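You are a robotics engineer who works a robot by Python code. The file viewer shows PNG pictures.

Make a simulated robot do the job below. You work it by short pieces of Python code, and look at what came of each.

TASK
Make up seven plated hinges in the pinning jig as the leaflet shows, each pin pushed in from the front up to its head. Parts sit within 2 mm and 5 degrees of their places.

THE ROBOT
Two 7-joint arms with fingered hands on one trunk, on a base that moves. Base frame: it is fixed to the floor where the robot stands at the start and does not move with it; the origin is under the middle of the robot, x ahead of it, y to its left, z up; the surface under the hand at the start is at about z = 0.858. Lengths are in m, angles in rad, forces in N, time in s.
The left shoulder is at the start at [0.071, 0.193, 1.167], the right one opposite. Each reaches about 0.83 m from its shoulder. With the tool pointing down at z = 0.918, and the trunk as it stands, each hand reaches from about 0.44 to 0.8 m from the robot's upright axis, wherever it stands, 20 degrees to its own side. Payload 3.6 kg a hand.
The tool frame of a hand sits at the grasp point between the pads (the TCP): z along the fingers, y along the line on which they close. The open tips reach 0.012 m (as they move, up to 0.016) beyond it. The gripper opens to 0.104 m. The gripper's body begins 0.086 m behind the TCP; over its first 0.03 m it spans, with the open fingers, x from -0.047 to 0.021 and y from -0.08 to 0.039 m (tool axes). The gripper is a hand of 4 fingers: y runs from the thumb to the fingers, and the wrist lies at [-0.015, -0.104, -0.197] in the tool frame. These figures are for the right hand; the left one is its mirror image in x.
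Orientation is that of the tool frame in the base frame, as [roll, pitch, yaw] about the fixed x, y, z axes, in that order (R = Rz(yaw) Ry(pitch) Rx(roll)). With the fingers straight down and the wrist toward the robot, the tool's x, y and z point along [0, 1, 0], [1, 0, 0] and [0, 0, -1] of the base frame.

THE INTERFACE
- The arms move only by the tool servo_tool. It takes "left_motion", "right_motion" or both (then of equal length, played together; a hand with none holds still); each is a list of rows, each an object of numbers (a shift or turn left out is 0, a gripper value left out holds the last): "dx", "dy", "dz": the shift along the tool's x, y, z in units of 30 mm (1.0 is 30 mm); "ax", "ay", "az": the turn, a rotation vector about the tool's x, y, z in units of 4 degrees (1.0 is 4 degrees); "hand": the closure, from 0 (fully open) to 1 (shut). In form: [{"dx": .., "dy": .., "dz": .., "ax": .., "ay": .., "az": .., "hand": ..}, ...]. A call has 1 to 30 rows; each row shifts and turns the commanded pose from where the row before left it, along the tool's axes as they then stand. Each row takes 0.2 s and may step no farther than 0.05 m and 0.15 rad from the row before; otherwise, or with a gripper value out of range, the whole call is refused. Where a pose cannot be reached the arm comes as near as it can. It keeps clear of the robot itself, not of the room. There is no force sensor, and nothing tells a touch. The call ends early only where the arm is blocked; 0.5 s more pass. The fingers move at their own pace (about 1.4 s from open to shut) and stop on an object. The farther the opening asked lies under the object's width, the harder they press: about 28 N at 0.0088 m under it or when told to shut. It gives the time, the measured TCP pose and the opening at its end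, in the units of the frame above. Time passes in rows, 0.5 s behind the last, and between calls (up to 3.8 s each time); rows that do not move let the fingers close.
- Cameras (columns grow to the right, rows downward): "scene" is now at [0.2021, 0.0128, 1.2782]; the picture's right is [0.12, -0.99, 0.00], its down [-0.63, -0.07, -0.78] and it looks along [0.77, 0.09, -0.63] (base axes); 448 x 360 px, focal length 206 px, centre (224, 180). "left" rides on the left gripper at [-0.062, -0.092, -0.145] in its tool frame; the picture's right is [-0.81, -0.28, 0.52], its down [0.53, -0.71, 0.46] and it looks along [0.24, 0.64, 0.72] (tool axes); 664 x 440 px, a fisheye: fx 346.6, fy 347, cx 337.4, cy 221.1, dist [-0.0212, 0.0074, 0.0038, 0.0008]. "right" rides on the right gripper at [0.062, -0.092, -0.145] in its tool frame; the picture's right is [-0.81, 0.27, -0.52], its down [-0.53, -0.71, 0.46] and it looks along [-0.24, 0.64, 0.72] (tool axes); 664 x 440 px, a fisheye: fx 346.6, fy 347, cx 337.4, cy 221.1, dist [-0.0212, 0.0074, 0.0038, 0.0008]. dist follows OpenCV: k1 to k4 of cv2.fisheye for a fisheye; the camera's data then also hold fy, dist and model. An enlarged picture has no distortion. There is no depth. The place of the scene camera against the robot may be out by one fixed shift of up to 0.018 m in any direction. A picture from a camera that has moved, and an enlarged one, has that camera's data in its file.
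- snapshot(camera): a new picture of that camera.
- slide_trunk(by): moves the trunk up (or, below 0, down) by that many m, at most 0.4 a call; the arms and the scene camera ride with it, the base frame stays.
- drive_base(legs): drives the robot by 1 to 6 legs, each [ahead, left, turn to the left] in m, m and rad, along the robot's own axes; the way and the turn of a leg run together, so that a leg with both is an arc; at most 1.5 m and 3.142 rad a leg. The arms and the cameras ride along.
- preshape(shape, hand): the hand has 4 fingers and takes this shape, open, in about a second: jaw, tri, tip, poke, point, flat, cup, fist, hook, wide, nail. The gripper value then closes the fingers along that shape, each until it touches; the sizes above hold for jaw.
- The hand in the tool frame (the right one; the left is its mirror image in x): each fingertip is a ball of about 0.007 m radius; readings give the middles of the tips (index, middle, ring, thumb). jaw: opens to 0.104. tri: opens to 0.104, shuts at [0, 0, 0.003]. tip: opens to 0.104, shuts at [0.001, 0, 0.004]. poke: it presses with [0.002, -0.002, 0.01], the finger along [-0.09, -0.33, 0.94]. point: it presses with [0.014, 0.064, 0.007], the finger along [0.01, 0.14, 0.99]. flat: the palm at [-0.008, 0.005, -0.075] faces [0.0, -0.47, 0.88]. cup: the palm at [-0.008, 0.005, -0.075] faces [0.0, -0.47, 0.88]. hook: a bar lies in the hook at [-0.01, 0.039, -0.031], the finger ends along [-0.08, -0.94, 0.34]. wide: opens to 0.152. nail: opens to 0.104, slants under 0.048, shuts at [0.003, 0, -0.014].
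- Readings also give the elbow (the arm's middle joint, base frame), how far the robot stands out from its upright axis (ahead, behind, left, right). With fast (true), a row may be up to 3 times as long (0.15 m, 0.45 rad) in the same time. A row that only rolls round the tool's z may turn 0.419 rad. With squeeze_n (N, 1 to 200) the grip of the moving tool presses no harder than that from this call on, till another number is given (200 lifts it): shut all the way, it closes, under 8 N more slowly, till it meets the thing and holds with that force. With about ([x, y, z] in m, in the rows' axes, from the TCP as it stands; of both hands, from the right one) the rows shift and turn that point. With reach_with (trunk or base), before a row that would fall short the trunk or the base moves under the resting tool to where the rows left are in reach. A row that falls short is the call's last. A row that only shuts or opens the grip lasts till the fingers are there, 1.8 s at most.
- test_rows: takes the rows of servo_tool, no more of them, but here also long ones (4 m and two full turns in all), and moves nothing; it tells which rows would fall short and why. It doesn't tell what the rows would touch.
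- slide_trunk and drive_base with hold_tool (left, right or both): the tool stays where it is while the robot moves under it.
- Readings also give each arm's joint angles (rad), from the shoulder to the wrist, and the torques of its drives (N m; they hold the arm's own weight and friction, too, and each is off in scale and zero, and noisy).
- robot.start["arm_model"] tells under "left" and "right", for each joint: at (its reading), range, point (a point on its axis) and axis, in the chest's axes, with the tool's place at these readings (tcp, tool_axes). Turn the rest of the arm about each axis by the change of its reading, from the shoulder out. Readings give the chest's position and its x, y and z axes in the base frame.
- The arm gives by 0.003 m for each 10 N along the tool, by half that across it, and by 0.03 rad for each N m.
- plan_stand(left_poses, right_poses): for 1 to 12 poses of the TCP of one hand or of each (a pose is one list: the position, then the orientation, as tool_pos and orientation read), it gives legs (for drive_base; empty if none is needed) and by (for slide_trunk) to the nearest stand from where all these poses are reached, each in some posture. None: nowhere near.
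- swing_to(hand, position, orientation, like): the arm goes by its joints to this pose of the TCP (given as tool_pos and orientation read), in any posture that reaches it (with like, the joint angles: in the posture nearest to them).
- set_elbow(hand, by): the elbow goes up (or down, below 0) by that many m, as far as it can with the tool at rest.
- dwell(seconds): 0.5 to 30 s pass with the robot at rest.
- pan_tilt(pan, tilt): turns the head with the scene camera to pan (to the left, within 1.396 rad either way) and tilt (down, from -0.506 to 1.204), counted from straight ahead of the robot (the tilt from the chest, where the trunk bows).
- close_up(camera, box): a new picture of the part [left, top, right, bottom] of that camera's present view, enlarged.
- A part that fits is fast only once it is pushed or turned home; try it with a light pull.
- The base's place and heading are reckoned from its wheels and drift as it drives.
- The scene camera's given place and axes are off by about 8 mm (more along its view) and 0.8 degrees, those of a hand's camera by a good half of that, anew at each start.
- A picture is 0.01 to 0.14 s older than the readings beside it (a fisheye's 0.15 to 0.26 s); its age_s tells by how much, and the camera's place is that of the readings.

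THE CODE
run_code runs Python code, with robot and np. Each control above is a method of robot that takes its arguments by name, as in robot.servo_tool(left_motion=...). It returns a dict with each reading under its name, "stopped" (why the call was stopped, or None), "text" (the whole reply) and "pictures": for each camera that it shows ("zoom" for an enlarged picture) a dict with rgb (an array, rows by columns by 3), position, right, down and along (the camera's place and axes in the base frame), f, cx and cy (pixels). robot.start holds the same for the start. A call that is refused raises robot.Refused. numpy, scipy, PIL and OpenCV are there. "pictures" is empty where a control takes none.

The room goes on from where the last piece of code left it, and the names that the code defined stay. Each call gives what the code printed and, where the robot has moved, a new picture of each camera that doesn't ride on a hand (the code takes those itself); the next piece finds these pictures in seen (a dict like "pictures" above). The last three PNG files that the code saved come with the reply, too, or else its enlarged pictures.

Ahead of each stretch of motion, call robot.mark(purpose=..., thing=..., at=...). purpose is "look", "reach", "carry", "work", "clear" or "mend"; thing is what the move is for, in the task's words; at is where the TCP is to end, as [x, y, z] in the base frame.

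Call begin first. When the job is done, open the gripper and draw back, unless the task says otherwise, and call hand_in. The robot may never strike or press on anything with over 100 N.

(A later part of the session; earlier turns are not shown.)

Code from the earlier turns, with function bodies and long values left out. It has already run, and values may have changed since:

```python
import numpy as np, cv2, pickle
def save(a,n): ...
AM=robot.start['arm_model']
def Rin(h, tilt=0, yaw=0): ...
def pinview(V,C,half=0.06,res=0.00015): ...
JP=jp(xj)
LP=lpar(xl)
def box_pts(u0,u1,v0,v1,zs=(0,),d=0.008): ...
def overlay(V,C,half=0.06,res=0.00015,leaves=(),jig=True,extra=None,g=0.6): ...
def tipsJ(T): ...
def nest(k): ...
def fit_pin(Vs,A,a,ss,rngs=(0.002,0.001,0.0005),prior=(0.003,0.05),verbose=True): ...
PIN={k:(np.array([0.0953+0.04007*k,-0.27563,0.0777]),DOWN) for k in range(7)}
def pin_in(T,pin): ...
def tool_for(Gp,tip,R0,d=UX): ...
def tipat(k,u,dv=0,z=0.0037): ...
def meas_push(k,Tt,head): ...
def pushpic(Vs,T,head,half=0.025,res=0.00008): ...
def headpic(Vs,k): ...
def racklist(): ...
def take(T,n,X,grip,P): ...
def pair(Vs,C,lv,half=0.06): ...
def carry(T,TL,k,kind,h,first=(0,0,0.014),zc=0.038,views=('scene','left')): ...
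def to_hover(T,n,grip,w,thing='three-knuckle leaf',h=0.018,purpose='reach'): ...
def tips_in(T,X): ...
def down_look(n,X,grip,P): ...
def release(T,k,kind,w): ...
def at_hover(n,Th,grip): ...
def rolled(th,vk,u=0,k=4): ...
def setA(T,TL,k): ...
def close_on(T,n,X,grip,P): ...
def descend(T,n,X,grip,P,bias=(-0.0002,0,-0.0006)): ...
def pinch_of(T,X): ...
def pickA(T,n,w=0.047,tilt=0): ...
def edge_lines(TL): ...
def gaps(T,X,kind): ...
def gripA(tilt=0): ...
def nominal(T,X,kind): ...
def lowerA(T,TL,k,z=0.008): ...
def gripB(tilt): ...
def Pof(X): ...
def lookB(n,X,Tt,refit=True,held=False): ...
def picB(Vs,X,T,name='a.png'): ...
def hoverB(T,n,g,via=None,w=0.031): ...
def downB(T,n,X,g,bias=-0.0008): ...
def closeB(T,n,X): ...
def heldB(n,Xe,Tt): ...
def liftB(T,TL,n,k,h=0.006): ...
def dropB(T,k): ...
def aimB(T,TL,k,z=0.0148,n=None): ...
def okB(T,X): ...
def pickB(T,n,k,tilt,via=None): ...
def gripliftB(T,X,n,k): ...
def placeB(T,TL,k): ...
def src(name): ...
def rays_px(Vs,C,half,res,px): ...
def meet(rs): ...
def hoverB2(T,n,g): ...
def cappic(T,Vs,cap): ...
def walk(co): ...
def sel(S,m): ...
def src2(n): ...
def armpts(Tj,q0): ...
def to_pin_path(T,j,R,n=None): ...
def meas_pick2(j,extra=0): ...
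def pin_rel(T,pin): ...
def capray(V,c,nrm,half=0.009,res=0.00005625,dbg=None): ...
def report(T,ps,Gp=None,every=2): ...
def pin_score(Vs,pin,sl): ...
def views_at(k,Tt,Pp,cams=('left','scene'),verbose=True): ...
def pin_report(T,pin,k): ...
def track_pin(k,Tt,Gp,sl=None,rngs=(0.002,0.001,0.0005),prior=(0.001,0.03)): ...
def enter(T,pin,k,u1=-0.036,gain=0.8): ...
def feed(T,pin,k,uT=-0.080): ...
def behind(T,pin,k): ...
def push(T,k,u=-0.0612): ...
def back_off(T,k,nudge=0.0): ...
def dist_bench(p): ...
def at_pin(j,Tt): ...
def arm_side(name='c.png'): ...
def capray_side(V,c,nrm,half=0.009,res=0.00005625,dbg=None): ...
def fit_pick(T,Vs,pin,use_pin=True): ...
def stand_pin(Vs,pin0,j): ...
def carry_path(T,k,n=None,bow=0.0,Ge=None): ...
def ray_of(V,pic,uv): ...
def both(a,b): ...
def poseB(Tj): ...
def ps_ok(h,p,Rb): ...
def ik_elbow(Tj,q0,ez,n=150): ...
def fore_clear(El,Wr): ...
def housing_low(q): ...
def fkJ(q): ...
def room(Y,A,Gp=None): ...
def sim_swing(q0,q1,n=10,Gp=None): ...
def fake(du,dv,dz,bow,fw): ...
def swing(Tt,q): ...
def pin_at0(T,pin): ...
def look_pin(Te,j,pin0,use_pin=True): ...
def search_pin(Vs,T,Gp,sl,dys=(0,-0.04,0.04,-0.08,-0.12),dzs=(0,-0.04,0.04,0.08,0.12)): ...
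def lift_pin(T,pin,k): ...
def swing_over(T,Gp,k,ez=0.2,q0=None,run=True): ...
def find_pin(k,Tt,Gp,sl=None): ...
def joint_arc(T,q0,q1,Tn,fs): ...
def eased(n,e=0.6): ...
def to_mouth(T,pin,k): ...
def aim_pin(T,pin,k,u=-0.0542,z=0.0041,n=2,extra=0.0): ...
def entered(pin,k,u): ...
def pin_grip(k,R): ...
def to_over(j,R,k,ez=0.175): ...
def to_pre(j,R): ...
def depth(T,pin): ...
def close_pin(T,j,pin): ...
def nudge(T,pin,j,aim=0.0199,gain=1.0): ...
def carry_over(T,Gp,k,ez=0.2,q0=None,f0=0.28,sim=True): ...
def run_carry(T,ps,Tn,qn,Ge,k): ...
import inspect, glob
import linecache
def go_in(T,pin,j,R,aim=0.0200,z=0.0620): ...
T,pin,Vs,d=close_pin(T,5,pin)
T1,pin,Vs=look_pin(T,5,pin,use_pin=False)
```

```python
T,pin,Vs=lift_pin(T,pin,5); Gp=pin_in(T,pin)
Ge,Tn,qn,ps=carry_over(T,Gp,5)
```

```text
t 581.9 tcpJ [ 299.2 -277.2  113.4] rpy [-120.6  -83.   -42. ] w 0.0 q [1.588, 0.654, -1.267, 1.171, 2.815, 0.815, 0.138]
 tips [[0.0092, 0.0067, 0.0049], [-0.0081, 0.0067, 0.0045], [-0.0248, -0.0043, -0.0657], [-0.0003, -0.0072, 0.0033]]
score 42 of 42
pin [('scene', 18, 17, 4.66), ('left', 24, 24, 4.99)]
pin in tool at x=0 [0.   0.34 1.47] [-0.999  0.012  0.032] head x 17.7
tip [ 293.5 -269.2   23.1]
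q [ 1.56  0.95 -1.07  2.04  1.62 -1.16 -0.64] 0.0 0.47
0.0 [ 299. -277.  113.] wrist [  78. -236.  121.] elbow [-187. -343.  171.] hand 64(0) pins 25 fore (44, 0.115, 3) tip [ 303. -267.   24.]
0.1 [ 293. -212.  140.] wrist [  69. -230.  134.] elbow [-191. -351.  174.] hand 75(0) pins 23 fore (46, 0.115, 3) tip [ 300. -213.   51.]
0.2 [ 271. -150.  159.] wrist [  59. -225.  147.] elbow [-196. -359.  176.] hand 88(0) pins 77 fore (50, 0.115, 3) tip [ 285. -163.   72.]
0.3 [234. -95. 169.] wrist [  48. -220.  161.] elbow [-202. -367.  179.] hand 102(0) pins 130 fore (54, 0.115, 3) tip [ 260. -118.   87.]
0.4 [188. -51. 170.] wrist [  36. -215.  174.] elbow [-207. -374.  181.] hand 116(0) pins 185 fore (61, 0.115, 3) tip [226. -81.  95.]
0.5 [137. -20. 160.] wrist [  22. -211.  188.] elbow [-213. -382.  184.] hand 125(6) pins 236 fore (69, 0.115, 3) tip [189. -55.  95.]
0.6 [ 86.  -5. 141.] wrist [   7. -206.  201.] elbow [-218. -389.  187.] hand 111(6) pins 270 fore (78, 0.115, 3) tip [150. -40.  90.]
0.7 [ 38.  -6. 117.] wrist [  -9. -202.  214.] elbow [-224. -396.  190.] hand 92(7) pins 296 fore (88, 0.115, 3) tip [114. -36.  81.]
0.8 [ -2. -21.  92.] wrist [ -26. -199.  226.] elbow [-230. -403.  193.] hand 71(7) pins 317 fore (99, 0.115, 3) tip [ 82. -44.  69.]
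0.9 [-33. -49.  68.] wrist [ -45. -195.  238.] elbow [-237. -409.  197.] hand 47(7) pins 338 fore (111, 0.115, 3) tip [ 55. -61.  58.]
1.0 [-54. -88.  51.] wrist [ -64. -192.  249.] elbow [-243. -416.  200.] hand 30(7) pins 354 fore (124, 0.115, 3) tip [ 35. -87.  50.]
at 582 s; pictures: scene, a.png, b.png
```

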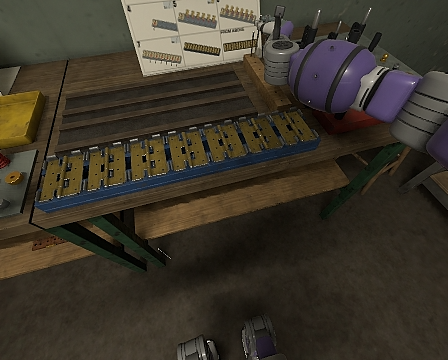

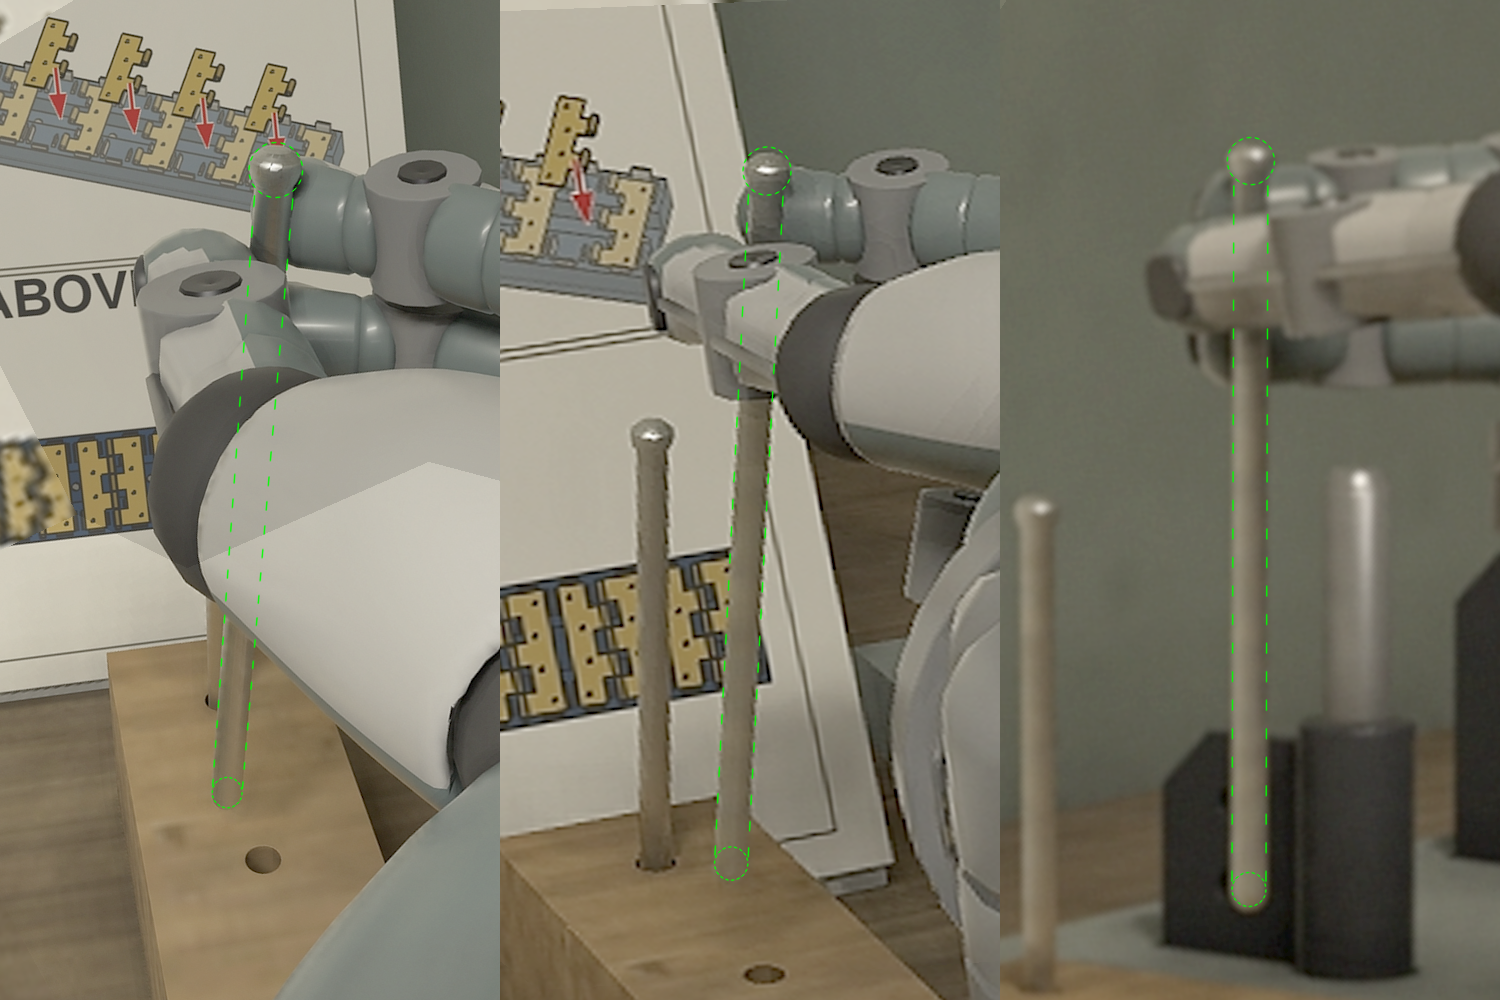

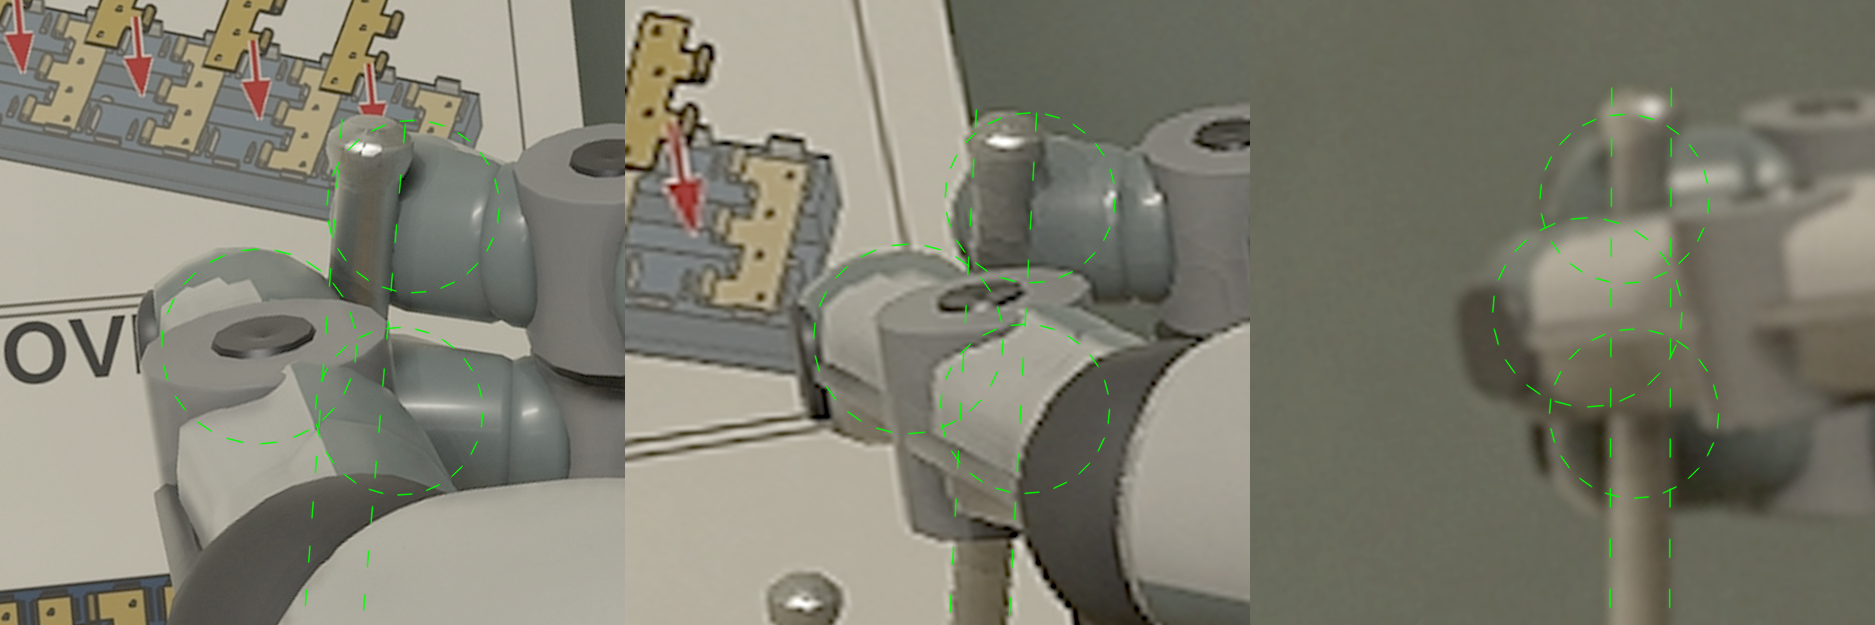

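```python
print(np.array(AM['right']['range']).round(2).tolist())
for k_ in (5,6,7):
  for ez in (0.2,0.16,0.24):
    q=np.array(qn); out=[]
    for u_,z_ in ((0.035,0.05),(-0.064,0.012),(-0.0552,0.004),(0.02,0.004)):
        Y=tool_for(Ge,tipat(k_,u_,0,z_),Rin('right')); q,e,m,A=ik_elbow(Y,q,ez); print(k_,ez,u_,q.round(2),round(e,4),round(m,2),(A[3]*1000).round(0),room(Y,A))
```

```text
[[-1.15, 2.97], [-0.4, 2.57], [-2.57, 2.57], [0.03, 2.51], [-2.86, 2.86], [-2.01, 2.01], [-3.0, 3.0]]
5 0.2 0.035 [ 1.56  0.95 -1.07  2.04  1.62 -1.16 -0.64] 0.0 0.47 [-243. -416.  200.] hand 30(7) pins 354 fore (124, 0.115, 3)
5 0.2 -0.064 [ 1.4   1.14 -1.13  2.4   1.43 -1.   -0.47] 0.0 0.11 [-298. -449.  200.] hand 60(3) pins 439 fore (174, 0.115, 3)
5 0.2 -0.0552 [ 1.42  1.13 -1.18  2.36  1.43 -0.98 -0.49] 0.0 0.15 [-294. -447.  200.] hand 49(3) pins 429 fore (167, 0.115, 3)
5 0.2 0.02 [ 1.56  1.   -1.23  2.07  1.56 -1.01 -0.66] 0.0 0.44 [-254. -424.  200.] hand 1(7) pins 358 fore (121, 0.115, 3)
5 0.16 0.035 [ 1.37  0.87 -0.82  2.04  1.53 -1.32 -0.64] 0.0 0.47 [-246. -400.  160.] hand 30(7) pins 354 fore (121, 0.115, 3)
5 0.16 -0.064 [ 1.13  1.06 -0.82  2.4   1.39 -1.15 -0.49] 0.0 0.11 [-309. -438.  160.] hand 60(3) pins 439 fore (170, 0.115, 0)
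5 0.16 -0.0552 [ 1.15  1.06 -0.87  2.36  1.39 -1.13 -0.52] 0.0 0.15 [-305. -436.  160.] hand 49(3) pins 429 fore (162, 0.115, 0)
5 0.16 0.02 [ 1.33  0.93 -0.95  2.07  1.49 -1.16 -0.67] 0.0 0.44 [-263. -413.  160.] hand 1(7) pins 358 fore (121, 0.115, 3)
5 0.24 0.035 [ 1.8   1.   -1.37  2.04  1.71 -1.01 -0.66] 0.0 0.47 [-240. -423.  240.] hand 30(7) pins 354 fore (130, 0.115, 3)
5 0.24 -0.064 [ 1.74  1.18 -1.51  2.4   1.46 -0.86 -0.44] 0.0 0.11 [-288. -453.  240.] hand 60(3) pins 439 fore (175, 0.115, 3)
5 0.24 -0.0552 [ 1.76  1.16 -1.56  2.36  1.46 -0.83 -0.47] 0.0 0.15 [-282. -450.  240.] hand 49(3) pins 429 fore (167, 0.115, 3)
5 0.24 0.02 [ 1.82  1.03 -1.55  2.07  1.65 -0.86 -0.67] 0.0 0.44 [-245. -428.  240.] hand 1(7) pins 358 fore (123, 0.115, 3)
6 0.2 0.035 [ 1.36  1.12 -0.83  1.98  1.76 -1.25 -0.9 ] 0.0 0.53 [-296. -448.  200.] hand 30(7) pins 332 fore (114, 0.115, 3)
6 0.2 -0.064 [ 0.73  1.3  -0.4   2.33  1.66 -1.1  -0.86] 0.0 0.19 [-379. -474.  200.] hand 60(3) pins 421 fore (161, 0, 3)
6 0.2 -0.0552 [ 0.82  1.3  -0.51  2.29  1.65 -1.08 -0.88] 0.0 0.22 [-371. -472.  200.] hand 49(3) pins 411 fore (151, 0, 3)
6 0.2 0.02 [ 1.31  1.17 -0.94  2.01  1.73 -1.1  -0.96] 0.0 0.5 [-311. -454.  200.] hand 1(7) pins 337 fore (104, 0, 3)
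6 0.16 0.035 [ 1.17  1.01 -0.55  1.98  1.66 -1.41 -0.88] 0.0 0.53 [-295. -431.  160.] hand 30(7) pins 332 fore (108, 0.115, 3)
6 0.16 -0.064 [ 0.6   1.17 -0.2   2.33  1.6  -1.25 -0.85] 0.0 0.19 [-385. -460.  160.] hand 60(3) pins 421 fore (161, 0, 3)
6 0.16 -0.0552 [ 0.65  1.16 -0.28  2.29  1.59 -1.23 -0.87] 0.0 0.22 [-378. -459.  160.] hand 49(3) pins 411 fore (151, 0, 3)
6 0.16 0.02 [ 1.07  1.07 -0.63  2.01  1.63 -1.26 -0.94] 0.0 0.5 [-316. -441.  160.] hand 1(7) pins 337 fore (104, 0, 3)
6 0.24 0.035 [ 1.66  1.2  -1.21  1.98  1.86 -1.11 -0.94] 0.0 0.53 [-294. -456.  240.] hand 30(7) pins 332 fore (122, 0.115, 3)
6 0.24 -0.064 [ 1.12  1.42 -0.86  2.33  1.72 -0.95 -0.88] 0.0 0.19 [-370. -481.  240.] hand 60(3) pins 421 fore (161, 0, 3)
6 0.24 -0.0552 [ 1.26  1.4  -1.02  2.29  1.72 -0.93 -0.9 ] 0.0 0.22 [-362. -479.  240.] hand 49(3) pins 411 fore (151, 0, 3)
6 0.24 0.02 [ 1.67  1.23 -1.38  2.01  1.83 -0.96 -0.99] 0.0 0.5 [-303. -460.  240.] hand 1(7) pins 337 fore (104, 0, 3)
7 0.2 0.035 [ 1.12  1.21 -0.53  1.84  1.86 -1.38 -1.16] 0.0 0.62 [-334. -463.  200.] hand 30(7) pins 309 fore (91, 0, 3)
7 0.2 -0.064 [ 2.86  1.69 -2.57  2.17  1.94 -1.07 -1.26] 0.0515 0.0 [-426. -487.  251.] hand 60(3) pins 407 fore (134, 0, 3)
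7 0.2 -0.0552 [ 2.8   1.63 -2.57  2.14  1.98 -0.99 -1.29] 0.0653 0.0 [-412. -488.  265.] hand 49(3) pins 399 fore (122, 0, 3)
7 0.2 0.02 [ 1.    1.26 -0.57  1.87  1.85 -1.24 -1.24] 0.0 0.64 [-351. -468.  200.] hand 1(7) pins 324 fore (61, 0, 3)
7 0.16 0.035 [ 0.98  1.07 -0.27  1.84  1.74 -1.54 -1.12] 0.0 0.47 [-329. -446.  160.] hand 30(7) pins 309 fore (91, 0, 3)
7 0.16 -0.064 [ 0.22  1.15  0.28  2.17  1.75 -1.4  -1.15] 0.0 0.35 [-432. -463.  160.] hand 60(3) pins 407 fore (133, 0, 3)
7 0.16 -0.0552 [ 0.28  1.15  0.2   2.13  1.74 -1.38 -1.17] 0.0 0.38 [-425. -463.  160.] hand 49(3) pins 399 fore (121, 0, 3)
7 0.16 0.02 [ 0.83  1.13 -0.3   1.87  1.74 -1.4  -1.2 ] 0.0 0.61 [-353. -454.  160.] hand 1(7) pins 324 fore (61, 0, 3)
7 0.24 0.035 [ 1.45  1.32 -0.96  1.84  1.98 -1.24 -1.22] 0.0 0.67 [-335. -472.  240.] hand 30(7) pins 309 fore (91, 0, 3)
7 0.24 -0.064 [ 2.85  1.69 -2.57  2.17  1.95 -1.06 -1.26] 0.0129 0.0 [-424. -487.  253.] hand 60(3) pins 407 fore (133, 0, 3)
7 0.24 -0.0552 [ 2.8   1.62 -2.57  2.13  1.98 -0.99 -1.3 ] 0.0263 0.0 [-411. -488.  266.] hand 49(3) pins 399 fore (122, 0, 3)
7 0.24 0.02 [ 1.41  1.36 -1.08  1.87  1.98 -1.1  -1.29] 0.0 0.64 [-346. -475.  240.] hand 1(7) pins 324 fore (61, 0, 3)
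at 582 s; pictures: none, as the robot has not moved
```

```python
del PIN[5]
T,pin,Vs=run_carry(T,ps,Tn,qn,Ge,5)
```

```text
t 584.0 tcpJ [ 242.6 -106.2  168.2] rpy [120.2 -67.4 117.7] w 0.0 q [1.634, 0.75, -1.304, 1.408, 2.379, 0.284, 0.077]
 tips [[0.0092, 0.0067, 0.0049], [-0.0081, 0.0067, 0.0045], [-0.0248, -0.0043, -0.0657], [-0.0003, -0.0072, 0.0033]]
swing took 2.9
t 586.9 tcpJ [-55.1 -88.5  50.5] rpy [179.9   6.9 179.6] w 0.0 q [1.527, 0.946, -1.038, 2.042, 1.607, -1.178, -0.642]
 tips [[0.0084, 0.0052, 0.0026], [-0.009, 0.0042, 0.0036], [-0.0248, -0.0043, -0.0657], [0.0004, -0.0038, 0.0017]]
elbow [-0.2434 -0.4169  0.1958]
tool err [0.31 0.98 0.43] [ 0.04  0.01 -0.18]
vs reading [-1.69  1.48  0.43] [ 0.04  0.01 -0.18]
score 19 of 35
pin [('right', 6, 4, 4.74), ('left', 15, 6, 4.64), ('scene', 4, 4, 4.97)]
in tool [ 0.    1.07 -1.07] [-0.9695 -0.0523  0.2395] | tip [32.37 -3.83 38.95] dir [ 0.9904 -0.0611 -0.1237]
at 587 s; pictures: scene, a.png
```

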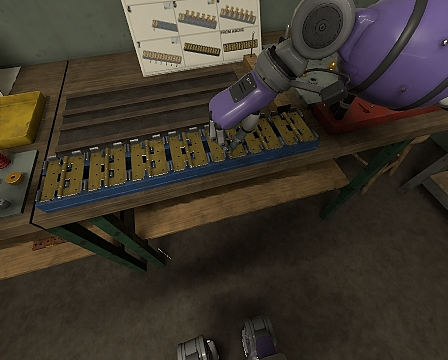

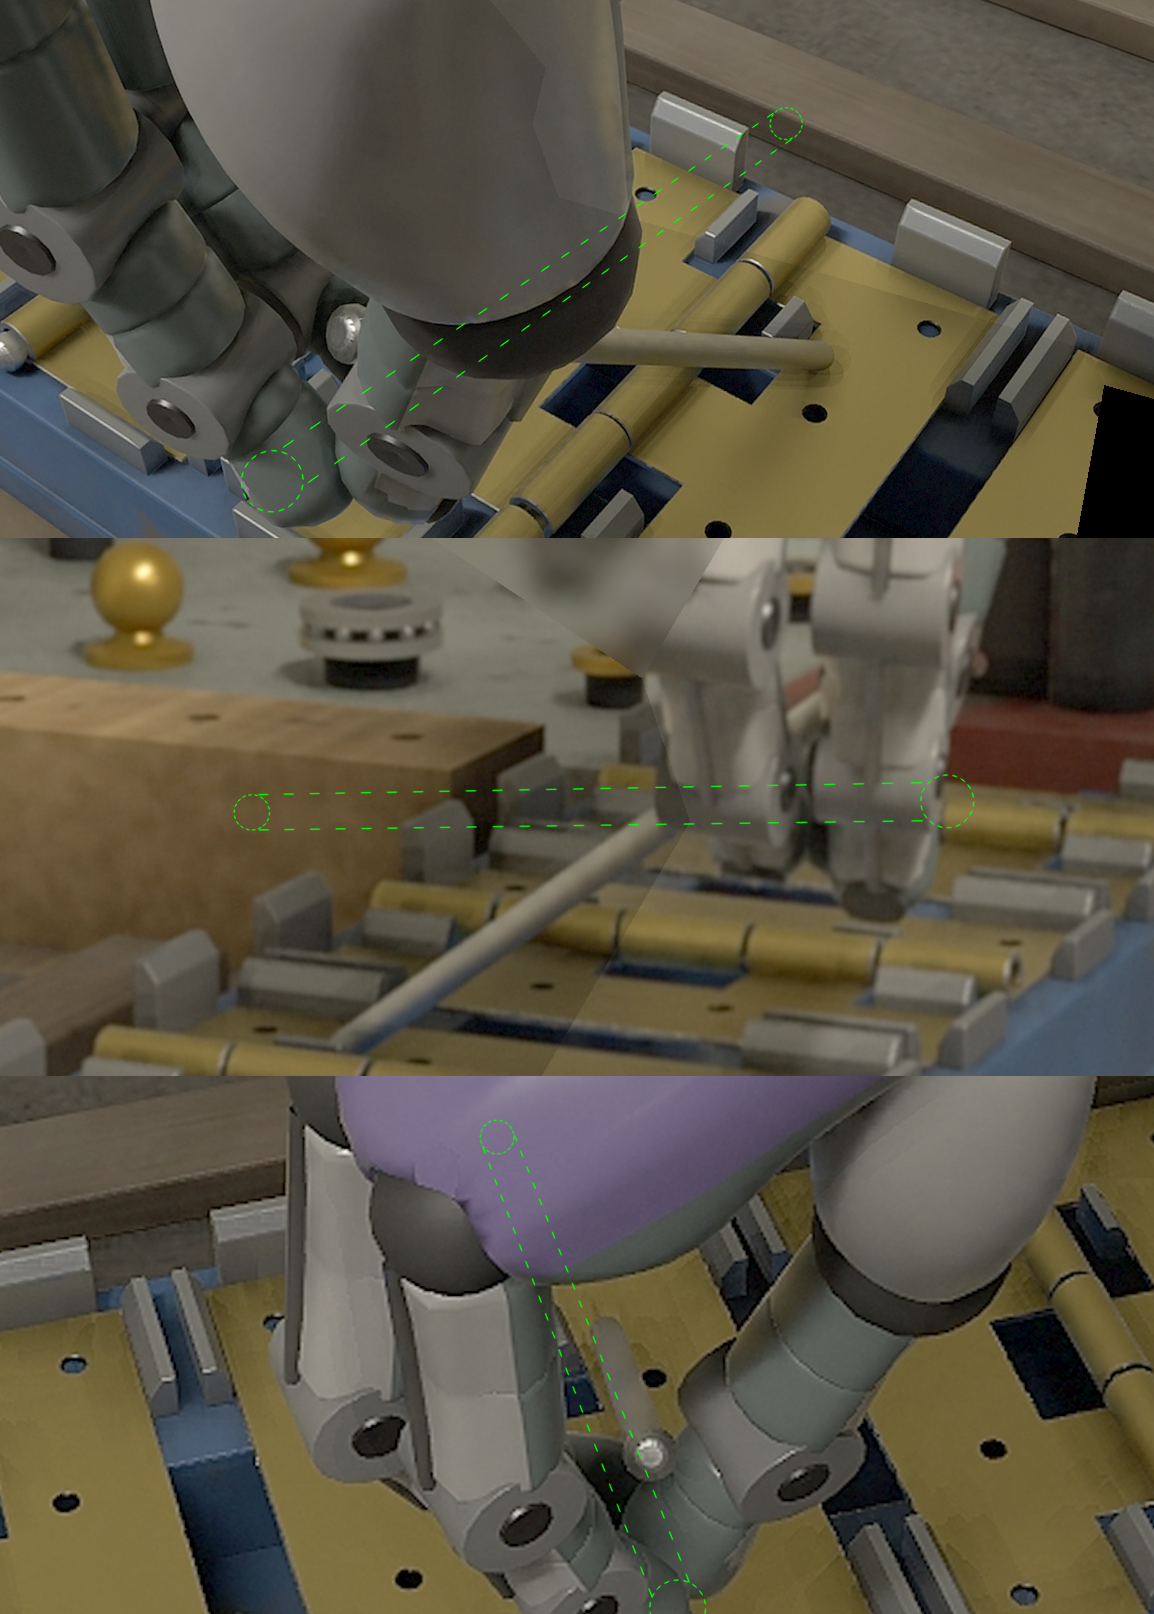

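```python
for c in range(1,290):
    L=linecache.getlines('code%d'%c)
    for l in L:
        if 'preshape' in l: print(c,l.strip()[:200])
import subprocess
print(subprocess.run('grep -n preshape /workdir/runs/start0/lib*.py | cut -c1-220',shell=True,capture_output=True,text=True).stdout)
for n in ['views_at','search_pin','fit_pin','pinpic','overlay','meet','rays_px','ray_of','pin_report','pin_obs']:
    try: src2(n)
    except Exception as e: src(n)
```

```text
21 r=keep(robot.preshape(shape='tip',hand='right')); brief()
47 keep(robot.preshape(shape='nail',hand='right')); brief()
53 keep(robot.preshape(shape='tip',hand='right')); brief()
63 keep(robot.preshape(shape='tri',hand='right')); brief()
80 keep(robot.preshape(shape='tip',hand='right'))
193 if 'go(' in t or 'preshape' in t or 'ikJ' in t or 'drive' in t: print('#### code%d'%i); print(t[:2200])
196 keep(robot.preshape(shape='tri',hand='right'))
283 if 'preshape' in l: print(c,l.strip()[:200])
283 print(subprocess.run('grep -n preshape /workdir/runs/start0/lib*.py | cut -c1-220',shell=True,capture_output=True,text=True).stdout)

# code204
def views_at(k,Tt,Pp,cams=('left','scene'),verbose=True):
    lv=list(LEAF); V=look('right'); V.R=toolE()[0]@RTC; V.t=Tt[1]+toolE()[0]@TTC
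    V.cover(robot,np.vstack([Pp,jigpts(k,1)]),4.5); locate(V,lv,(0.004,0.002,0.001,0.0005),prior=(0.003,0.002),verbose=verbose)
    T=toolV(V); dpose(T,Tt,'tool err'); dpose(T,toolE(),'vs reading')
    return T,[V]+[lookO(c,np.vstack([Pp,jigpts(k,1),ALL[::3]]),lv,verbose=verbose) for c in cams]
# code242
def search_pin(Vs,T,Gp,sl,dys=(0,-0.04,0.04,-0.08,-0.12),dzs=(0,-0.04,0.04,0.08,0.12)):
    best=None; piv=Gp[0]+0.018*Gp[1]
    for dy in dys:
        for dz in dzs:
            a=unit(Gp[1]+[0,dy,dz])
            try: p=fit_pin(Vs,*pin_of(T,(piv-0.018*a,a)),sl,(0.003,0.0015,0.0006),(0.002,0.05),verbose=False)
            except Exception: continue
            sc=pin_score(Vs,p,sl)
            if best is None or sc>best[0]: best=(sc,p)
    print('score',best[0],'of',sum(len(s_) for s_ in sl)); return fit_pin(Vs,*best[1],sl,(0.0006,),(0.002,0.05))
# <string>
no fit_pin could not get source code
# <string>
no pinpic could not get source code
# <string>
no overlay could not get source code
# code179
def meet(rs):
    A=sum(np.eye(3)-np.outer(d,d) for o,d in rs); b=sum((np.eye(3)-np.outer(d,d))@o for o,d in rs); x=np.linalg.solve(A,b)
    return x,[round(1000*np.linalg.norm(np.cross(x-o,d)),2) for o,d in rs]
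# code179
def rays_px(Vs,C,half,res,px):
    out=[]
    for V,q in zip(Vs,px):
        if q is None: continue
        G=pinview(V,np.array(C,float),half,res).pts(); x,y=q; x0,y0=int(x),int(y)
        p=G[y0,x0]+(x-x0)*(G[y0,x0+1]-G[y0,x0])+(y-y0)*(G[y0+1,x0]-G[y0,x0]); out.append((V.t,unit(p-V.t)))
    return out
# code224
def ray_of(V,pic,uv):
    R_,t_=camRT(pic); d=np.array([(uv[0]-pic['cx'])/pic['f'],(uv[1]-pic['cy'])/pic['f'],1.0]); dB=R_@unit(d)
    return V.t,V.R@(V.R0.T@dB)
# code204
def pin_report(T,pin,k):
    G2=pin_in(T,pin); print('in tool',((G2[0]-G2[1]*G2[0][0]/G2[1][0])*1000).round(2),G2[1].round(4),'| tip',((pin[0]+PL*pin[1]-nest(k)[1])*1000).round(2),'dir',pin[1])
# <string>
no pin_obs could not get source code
at 587 s; pictures: none, as the robot has not moved
```

```python
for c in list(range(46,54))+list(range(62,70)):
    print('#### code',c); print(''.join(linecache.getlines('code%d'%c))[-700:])
C=tipat(5,-0.02,-0.008,0.035)
T,Vs=views_at(5,T,box_pts(-0.07,0.07,-0.04,0.04,(-0.035,0,0.035))+C,verbose=False)
save(np.vstack([overlay(X,C,(0.07,0.04),0.00012,jig=False) for X in Vs]),'a.png')
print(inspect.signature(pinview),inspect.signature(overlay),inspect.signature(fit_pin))
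```

```text
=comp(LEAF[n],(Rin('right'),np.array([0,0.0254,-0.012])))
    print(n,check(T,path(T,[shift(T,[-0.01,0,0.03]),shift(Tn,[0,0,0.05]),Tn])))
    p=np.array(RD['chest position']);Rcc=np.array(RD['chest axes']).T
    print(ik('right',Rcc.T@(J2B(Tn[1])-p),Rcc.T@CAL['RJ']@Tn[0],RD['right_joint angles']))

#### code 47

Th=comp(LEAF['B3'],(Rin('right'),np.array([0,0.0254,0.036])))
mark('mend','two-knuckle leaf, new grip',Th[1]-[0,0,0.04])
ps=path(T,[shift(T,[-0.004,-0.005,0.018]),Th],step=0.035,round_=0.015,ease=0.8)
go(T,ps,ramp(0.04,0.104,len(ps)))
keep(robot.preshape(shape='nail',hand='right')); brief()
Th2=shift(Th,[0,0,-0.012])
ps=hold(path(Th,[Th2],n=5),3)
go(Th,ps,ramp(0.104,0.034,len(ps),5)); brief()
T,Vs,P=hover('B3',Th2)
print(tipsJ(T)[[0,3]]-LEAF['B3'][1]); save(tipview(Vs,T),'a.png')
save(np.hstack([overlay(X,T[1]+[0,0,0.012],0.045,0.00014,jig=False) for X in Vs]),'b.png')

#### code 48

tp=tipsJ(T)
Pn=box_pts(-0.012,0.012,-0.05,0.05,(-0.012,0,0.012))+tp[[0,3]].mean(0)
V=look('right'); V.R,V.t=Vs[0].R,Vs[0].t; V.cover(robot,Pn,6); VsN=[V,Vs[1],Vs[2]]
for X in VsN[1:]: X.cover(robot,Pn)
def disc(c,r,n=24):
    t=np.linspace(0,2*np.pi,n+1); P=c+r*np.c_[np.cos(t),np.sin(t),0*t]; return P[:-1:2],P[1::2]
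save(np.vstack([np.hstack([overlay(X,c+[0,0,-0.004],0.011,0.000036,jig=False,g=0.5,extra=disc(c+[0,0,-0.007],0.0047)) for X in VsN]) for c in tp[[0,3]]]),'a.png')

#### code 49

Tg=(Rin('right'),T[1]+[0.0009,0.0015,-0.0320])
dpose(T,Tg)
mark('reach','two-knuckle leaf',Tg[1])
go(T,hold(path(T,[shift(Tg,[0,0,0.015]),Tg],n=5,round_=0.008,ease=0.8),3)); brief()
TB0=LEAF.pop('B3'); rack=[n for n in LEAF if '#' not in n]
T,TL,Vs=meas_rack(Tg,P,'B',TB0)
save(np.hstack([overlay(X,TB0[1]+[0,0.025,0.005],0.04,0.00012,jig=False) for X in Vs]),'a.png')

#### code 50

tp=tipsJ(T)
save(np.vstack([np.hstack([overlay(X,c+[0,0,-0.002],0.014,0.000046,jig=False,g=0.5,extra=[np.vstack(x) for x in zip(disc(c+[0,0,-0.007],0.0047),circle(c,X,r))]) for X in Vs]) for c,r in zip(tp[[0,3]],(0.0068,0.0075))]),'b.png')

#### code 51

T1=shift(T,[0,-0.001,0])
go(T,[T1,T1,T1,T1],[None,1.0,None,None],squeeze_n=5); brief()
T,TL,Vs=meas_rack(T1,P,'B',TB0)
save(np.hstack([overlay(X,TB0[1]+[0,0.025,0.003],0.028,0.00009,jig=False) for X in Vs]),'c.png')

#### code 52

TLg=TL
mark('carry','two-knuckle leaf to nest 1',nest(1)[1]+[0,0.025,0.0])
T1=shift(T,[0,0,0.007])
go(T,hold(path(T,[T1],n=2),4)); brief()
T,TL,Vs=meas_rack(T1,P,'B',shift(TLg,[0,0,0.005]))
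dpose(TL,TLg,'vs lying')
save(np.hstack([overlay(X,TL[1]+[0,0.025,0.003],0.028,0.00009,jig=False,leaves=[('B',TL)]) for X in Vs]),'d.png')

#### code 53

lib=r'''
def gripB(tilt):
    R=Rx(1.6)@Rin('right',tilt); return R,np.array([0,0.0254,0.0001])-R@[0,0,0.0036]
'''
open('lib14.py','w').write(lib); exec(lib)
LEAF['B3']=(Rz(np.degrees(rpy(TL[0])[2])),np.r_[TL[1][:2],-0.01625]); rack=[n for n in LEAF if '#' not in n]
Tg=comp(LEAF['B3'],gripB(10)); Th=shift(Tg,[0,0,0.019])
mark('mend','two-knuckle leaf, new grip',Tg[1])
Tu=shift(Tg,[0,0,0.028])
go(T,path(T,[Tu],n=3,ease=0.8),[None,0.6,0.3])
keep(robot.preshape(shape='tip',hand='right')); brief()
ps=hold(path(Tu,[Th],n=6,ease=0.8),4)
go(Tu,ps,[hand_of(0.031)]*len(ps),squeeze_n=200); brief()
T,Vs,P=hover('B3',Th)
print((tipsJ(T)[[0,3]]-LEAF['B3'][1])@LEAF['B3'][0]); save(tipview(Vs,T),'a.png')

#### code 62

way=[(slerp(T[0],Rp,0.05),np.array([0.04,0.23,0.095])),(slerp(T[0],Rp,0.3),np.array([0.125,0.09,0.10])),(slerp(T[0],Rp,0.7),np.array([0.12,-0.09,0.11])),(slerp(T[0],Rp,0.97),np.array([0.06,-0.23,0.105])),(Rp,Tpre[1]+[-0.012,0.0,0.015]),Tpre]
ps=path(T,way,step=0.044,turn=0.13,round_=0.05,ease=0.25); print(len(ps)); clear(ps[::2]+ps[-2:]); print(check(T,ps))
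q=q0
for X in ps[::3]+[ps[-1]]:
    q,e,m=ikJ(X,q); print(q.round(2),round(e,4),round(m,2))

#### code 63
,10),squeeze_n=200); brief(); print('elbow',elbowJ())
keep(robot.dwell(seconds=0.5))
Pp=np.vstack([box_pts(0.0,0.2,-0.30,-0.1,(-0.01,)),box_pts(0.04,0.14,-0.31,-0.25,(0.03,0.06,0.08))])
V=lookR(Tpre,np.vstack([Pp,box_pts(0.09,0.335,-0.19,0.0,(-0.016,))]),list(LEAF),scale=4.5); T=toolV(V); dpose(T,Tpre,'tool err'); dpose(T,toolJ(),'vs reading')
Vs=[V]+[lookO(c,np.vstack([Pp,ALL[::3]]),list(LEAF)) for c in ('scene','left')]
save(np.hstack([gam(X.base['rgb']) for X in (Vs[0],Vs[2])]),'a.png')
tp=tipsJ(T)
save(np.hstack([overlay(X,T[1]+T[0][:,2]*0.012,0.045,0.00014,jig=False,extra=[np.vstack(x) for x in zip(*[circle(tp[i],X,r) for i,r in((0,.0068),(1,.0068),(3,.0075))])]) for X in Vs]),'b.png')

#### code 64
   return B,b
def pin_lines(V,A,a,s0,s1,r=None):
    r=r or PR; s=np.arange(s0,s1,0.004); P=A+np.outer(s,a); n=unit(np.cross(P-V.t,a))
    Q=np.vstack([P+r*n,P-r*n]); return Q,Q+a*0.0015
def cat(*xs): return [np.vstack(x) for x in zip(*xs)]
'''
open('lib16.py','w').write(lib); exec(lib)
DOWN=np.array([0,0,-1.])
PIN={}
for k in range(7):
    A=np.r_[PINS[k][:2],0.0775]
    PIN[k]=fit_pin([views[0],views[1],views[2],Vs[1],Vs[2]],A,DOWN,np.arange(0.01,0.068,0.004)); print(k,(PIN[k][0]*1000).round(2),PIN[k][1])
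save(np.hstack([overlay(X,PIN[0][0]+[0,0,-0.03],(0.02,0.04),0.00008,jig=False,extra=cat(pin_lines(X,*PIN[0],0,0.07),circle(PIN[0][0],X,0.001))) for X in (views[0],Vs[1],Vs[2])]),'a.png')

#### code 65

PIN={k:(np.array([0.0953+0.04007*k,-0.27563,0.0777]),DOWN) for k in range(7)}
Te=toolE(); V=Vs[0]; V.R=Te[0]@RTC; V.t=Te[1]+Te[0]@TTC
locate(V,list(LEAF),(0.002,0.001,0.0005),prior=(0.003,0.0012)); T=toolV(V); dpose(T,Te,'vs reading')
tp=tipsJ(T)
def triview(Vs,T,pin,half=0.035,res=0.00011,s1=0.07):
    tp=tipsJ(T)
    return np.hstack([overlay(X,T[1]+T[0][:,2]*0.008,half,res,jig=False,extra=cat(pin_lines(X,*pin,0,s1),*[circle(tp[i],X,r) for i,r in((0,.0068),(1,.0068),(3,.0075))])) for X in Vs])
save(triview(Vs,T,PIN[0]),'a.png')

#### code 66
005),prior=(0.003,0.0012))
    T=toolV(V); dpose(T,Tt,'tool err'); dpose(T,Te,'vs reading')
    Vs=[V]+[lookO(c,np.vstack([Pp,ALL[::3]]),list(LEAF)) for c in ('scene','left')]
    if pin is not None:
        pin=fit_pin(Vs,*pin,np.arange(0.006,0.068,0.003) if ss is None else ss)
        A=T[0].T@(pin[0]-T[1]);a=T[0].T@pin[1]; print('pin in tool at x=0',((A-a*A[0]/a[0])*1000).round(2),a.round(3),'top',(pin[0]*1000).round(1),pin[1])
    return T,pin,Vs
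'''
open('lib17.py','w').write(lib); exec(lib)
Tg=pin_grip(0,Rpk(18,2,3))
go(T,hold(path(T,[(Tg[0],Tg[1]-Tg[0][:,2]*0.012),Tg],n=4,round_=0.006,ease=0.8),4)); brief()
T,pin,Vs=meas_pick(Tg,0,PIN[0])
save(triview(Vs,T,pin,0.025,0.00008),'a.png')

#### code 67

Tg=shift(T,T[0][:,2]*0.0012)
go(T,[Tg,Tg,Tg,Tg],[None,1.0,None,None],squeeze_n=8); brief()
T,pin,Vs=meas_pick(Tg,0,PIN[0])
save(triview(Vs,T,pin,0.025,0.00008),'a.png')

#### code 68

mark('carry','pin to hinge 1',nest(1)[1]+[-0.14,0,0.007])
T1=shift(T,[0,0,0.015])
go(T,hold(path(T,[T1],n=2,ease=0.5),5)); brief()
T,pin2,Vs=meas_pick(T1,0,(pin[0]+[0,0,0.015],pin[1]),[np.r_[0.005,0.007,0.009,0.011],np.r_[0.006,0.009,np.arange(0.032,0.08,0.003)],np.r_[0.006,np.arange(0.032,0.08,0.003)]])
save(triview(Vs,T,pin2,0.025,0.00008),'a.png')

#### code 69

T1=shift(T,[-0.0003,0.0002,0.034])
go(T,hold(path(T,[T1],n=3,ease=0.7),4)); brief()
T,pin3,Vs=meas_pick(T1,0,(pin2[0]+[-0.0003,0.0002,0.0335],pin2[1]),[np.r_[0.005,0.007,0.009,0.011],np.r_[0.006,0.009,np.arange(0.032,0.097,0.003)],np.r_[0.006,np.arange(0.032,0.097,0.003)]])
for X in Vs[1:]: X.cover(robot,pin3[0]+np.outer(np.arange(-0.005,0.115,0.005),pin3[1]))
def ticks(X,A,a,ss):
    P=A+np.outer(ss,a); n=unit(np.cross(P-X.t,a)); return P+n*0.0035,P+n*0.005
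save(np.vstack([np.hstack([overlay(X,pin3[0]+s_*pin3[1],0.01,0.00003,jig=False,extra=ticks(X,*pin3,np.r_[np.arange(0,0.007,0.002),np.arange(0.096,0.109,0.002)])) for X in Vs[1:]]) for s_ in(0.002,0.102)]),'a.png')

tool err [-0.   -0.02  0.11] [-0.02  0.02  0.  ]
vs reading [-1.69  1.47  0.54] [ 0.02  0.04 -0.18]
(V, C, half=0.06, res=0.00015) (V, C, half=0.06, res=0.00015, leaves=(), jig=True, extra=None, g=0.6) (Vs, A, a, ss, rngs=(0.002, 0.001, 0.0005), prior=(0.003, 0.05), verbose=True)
at 587 s; pictures: none, as the robot has not moved
```

View /workdir/runs/start0/a.png

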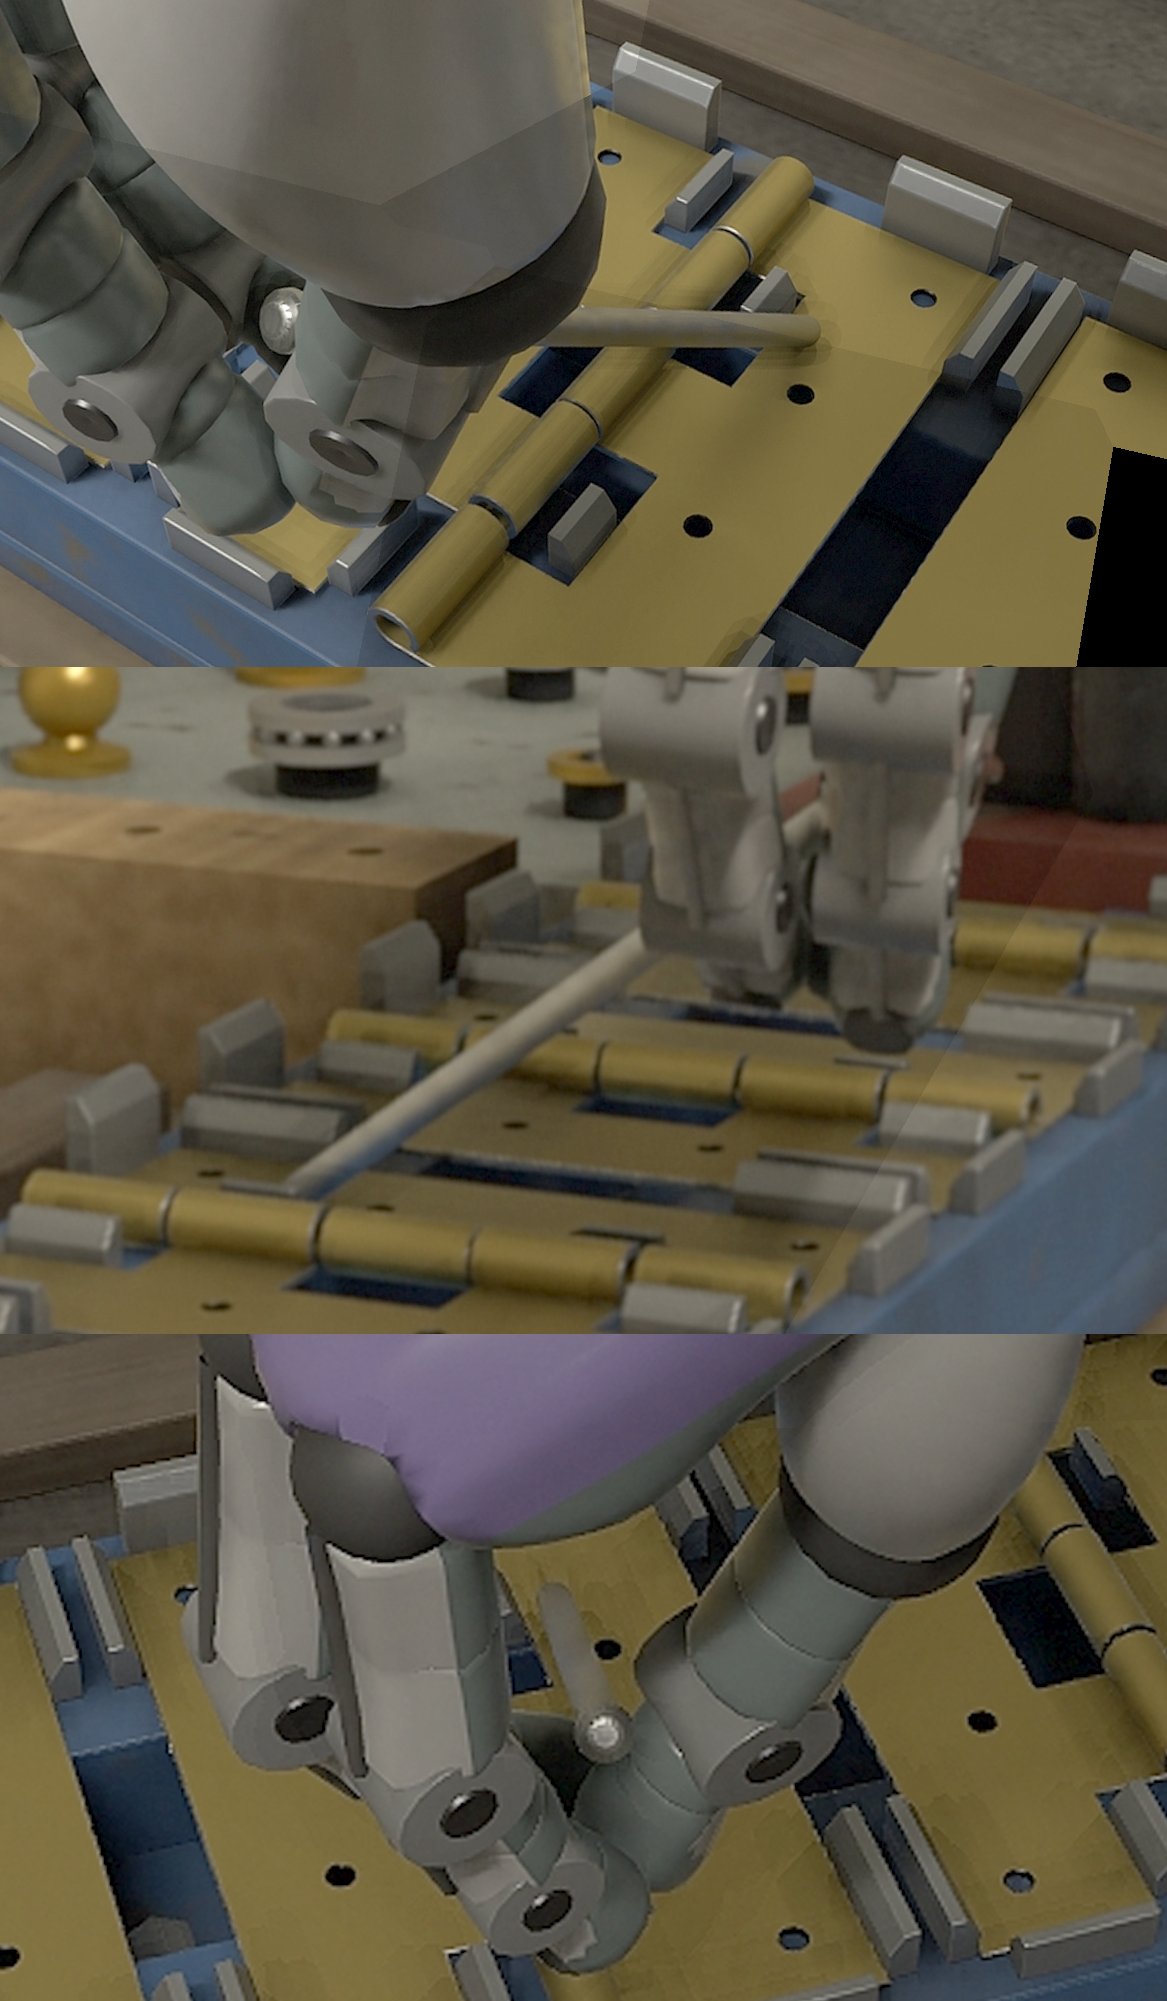

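```python
H=667
hd,e1=meet(rays_px(Vs,C,(0.07,0.04),0.00012,[(283,320),None,(604,1733-2*H)]))
tp_,e2=meet(rays_px(Vs,C,(0.07,0.04),0.00012,[(805,331),(300,1185-H),(554,1596-2*H)]))
n5=nest(5)[1]
print((hd-n5)*1000,e1,(tp_-n5)*1000,e2,np.linalg.norm(hd-tp_)*1000)
print('tips',((tipsJ(T)-n5)*1000).round(1)); print(T[1]-n5)
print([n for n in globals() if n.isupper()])
src('jigpts')
```

```text
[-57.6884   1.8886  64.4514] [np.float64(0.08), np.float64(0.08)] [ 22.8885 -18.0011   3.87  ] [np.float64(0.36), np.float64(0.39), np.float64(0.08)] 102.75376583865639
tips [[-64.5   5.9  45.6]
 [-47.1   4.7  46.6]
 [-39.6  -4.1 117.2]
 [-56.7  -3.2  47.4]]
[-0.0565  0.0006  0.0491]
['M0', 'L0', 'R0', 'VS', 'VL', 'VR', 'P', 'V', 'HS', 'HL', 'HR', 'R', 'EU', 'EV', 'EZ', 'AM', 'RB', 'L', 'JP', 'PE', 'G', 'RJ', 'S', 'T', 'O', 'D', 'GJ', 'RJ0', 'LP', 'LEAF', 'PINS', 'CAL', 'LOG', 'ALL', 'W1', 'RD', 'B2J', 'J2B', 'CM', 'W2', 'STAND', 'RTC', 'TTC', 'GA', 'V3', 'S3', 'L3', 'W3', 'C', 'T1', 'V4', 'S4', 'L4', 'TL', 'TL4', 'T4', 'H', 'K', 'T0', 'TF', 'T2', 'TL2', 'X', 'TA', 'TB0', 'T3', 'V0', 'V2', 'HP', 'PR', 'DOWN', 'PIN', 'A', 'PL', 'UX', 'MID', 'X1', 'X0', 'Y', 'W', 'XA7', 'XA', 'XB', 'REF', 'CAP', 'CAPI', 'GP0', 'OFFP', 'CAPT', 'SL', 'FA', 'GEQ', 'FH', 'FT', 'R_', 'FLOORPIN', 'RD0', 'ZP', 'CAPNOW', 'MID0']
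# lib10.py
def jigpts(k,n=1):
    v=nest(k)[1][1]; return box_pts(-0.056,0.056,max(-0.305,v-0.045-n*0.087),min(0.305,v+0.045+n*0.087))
at 587 s; pictures: none, as the robot has not moved
```

```python
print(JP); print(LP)
print(subprocess.run('grep -n -A22 "def jig_edges\|def jig_model\|def jigedges" /workdir/runs/start0/lib*.py | cut -c1-260 | tail -40',shell=True,capture_output=True,text=True).stdout)
for n in ['go','path','eased','check','brief']:
    try: src(n)
    except Exception as e: print(n,e)
```

```text
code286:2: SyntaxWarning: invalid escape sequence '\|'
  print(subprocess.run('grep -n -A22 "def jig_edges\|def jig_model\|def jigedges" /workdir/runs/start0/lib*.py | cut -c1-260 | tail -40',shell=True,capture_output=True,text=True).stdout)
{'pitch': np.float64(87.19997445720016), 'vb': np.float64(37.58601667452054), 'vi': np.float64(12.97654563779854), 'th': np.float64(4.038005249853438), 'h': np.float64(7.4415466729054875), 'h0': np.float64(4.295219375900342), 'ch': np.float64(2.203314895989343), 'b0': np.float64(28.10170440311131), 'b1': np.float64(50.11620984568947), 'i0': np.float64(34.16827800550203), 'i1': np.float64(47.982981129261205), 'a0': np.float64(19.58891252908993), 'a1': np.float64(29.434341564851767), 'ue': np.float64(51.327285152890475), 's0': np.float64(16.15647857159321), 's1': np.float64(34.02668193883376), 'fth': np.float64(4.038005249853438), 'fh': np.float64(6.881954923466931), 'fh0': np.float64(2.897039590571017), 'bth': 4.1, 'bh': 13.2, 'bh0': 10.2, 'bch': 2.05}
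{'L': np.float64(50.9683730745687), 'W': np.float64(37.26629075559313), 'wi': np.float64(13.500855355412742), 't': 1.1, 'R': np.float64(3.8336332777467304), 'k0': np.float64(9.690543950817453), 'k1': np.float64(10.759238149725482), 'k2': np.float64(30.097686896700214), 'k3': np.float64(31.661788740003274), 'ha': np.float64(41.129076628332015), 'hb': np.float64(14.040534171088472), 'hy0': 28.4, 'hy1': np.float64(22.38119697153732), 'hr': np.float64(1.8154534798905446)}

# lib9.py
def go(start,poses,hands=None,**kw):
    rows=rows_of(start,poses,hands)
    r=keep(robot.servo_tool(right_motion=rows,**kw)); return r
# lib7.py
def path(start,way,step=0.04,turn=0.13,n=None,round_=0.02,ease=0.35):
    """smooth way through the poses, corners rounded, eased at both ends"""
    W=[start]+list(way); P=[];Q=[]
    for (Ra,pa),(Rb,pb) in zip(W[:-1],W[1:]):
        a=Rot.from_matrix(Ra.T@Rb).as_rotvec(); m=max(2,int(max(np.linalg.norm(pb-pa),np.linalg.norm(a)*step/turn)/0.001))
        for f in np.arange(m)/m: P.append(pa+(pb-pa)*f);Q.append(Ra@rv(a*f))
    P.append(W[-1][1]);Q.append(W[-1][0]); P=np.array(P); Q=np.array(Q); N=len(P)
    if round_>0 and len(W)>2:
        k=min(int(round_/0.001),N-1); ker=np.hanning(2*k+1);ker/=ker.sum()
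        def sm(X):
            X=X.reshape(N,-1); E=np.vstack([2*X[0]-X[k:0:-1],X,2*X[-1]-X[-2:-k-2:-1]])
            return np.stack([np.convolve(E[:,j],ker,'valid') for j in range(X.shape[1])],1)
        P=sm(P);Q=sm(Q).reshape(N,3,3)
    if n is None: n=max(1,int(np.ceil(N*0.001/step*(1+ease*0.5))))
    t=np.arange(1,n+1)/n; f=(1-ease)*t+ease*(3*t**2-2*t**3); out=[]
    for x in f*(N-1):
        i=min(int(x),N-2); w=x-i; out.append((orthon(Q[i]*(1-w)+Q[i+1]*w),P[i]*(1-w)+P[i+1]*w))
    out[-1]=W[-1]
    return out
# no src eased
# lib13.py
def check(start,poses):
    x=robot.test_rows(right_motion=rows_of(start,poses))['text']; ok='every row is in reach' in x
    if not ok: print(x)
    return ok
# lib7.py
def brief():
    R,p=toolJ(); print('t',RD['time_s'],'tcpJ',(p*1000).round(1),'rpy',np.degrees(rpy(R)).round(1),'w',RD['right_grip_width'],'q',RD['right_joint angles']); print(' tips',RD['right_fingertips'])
at 587 s; pictures: none, as the robot has not moved
```

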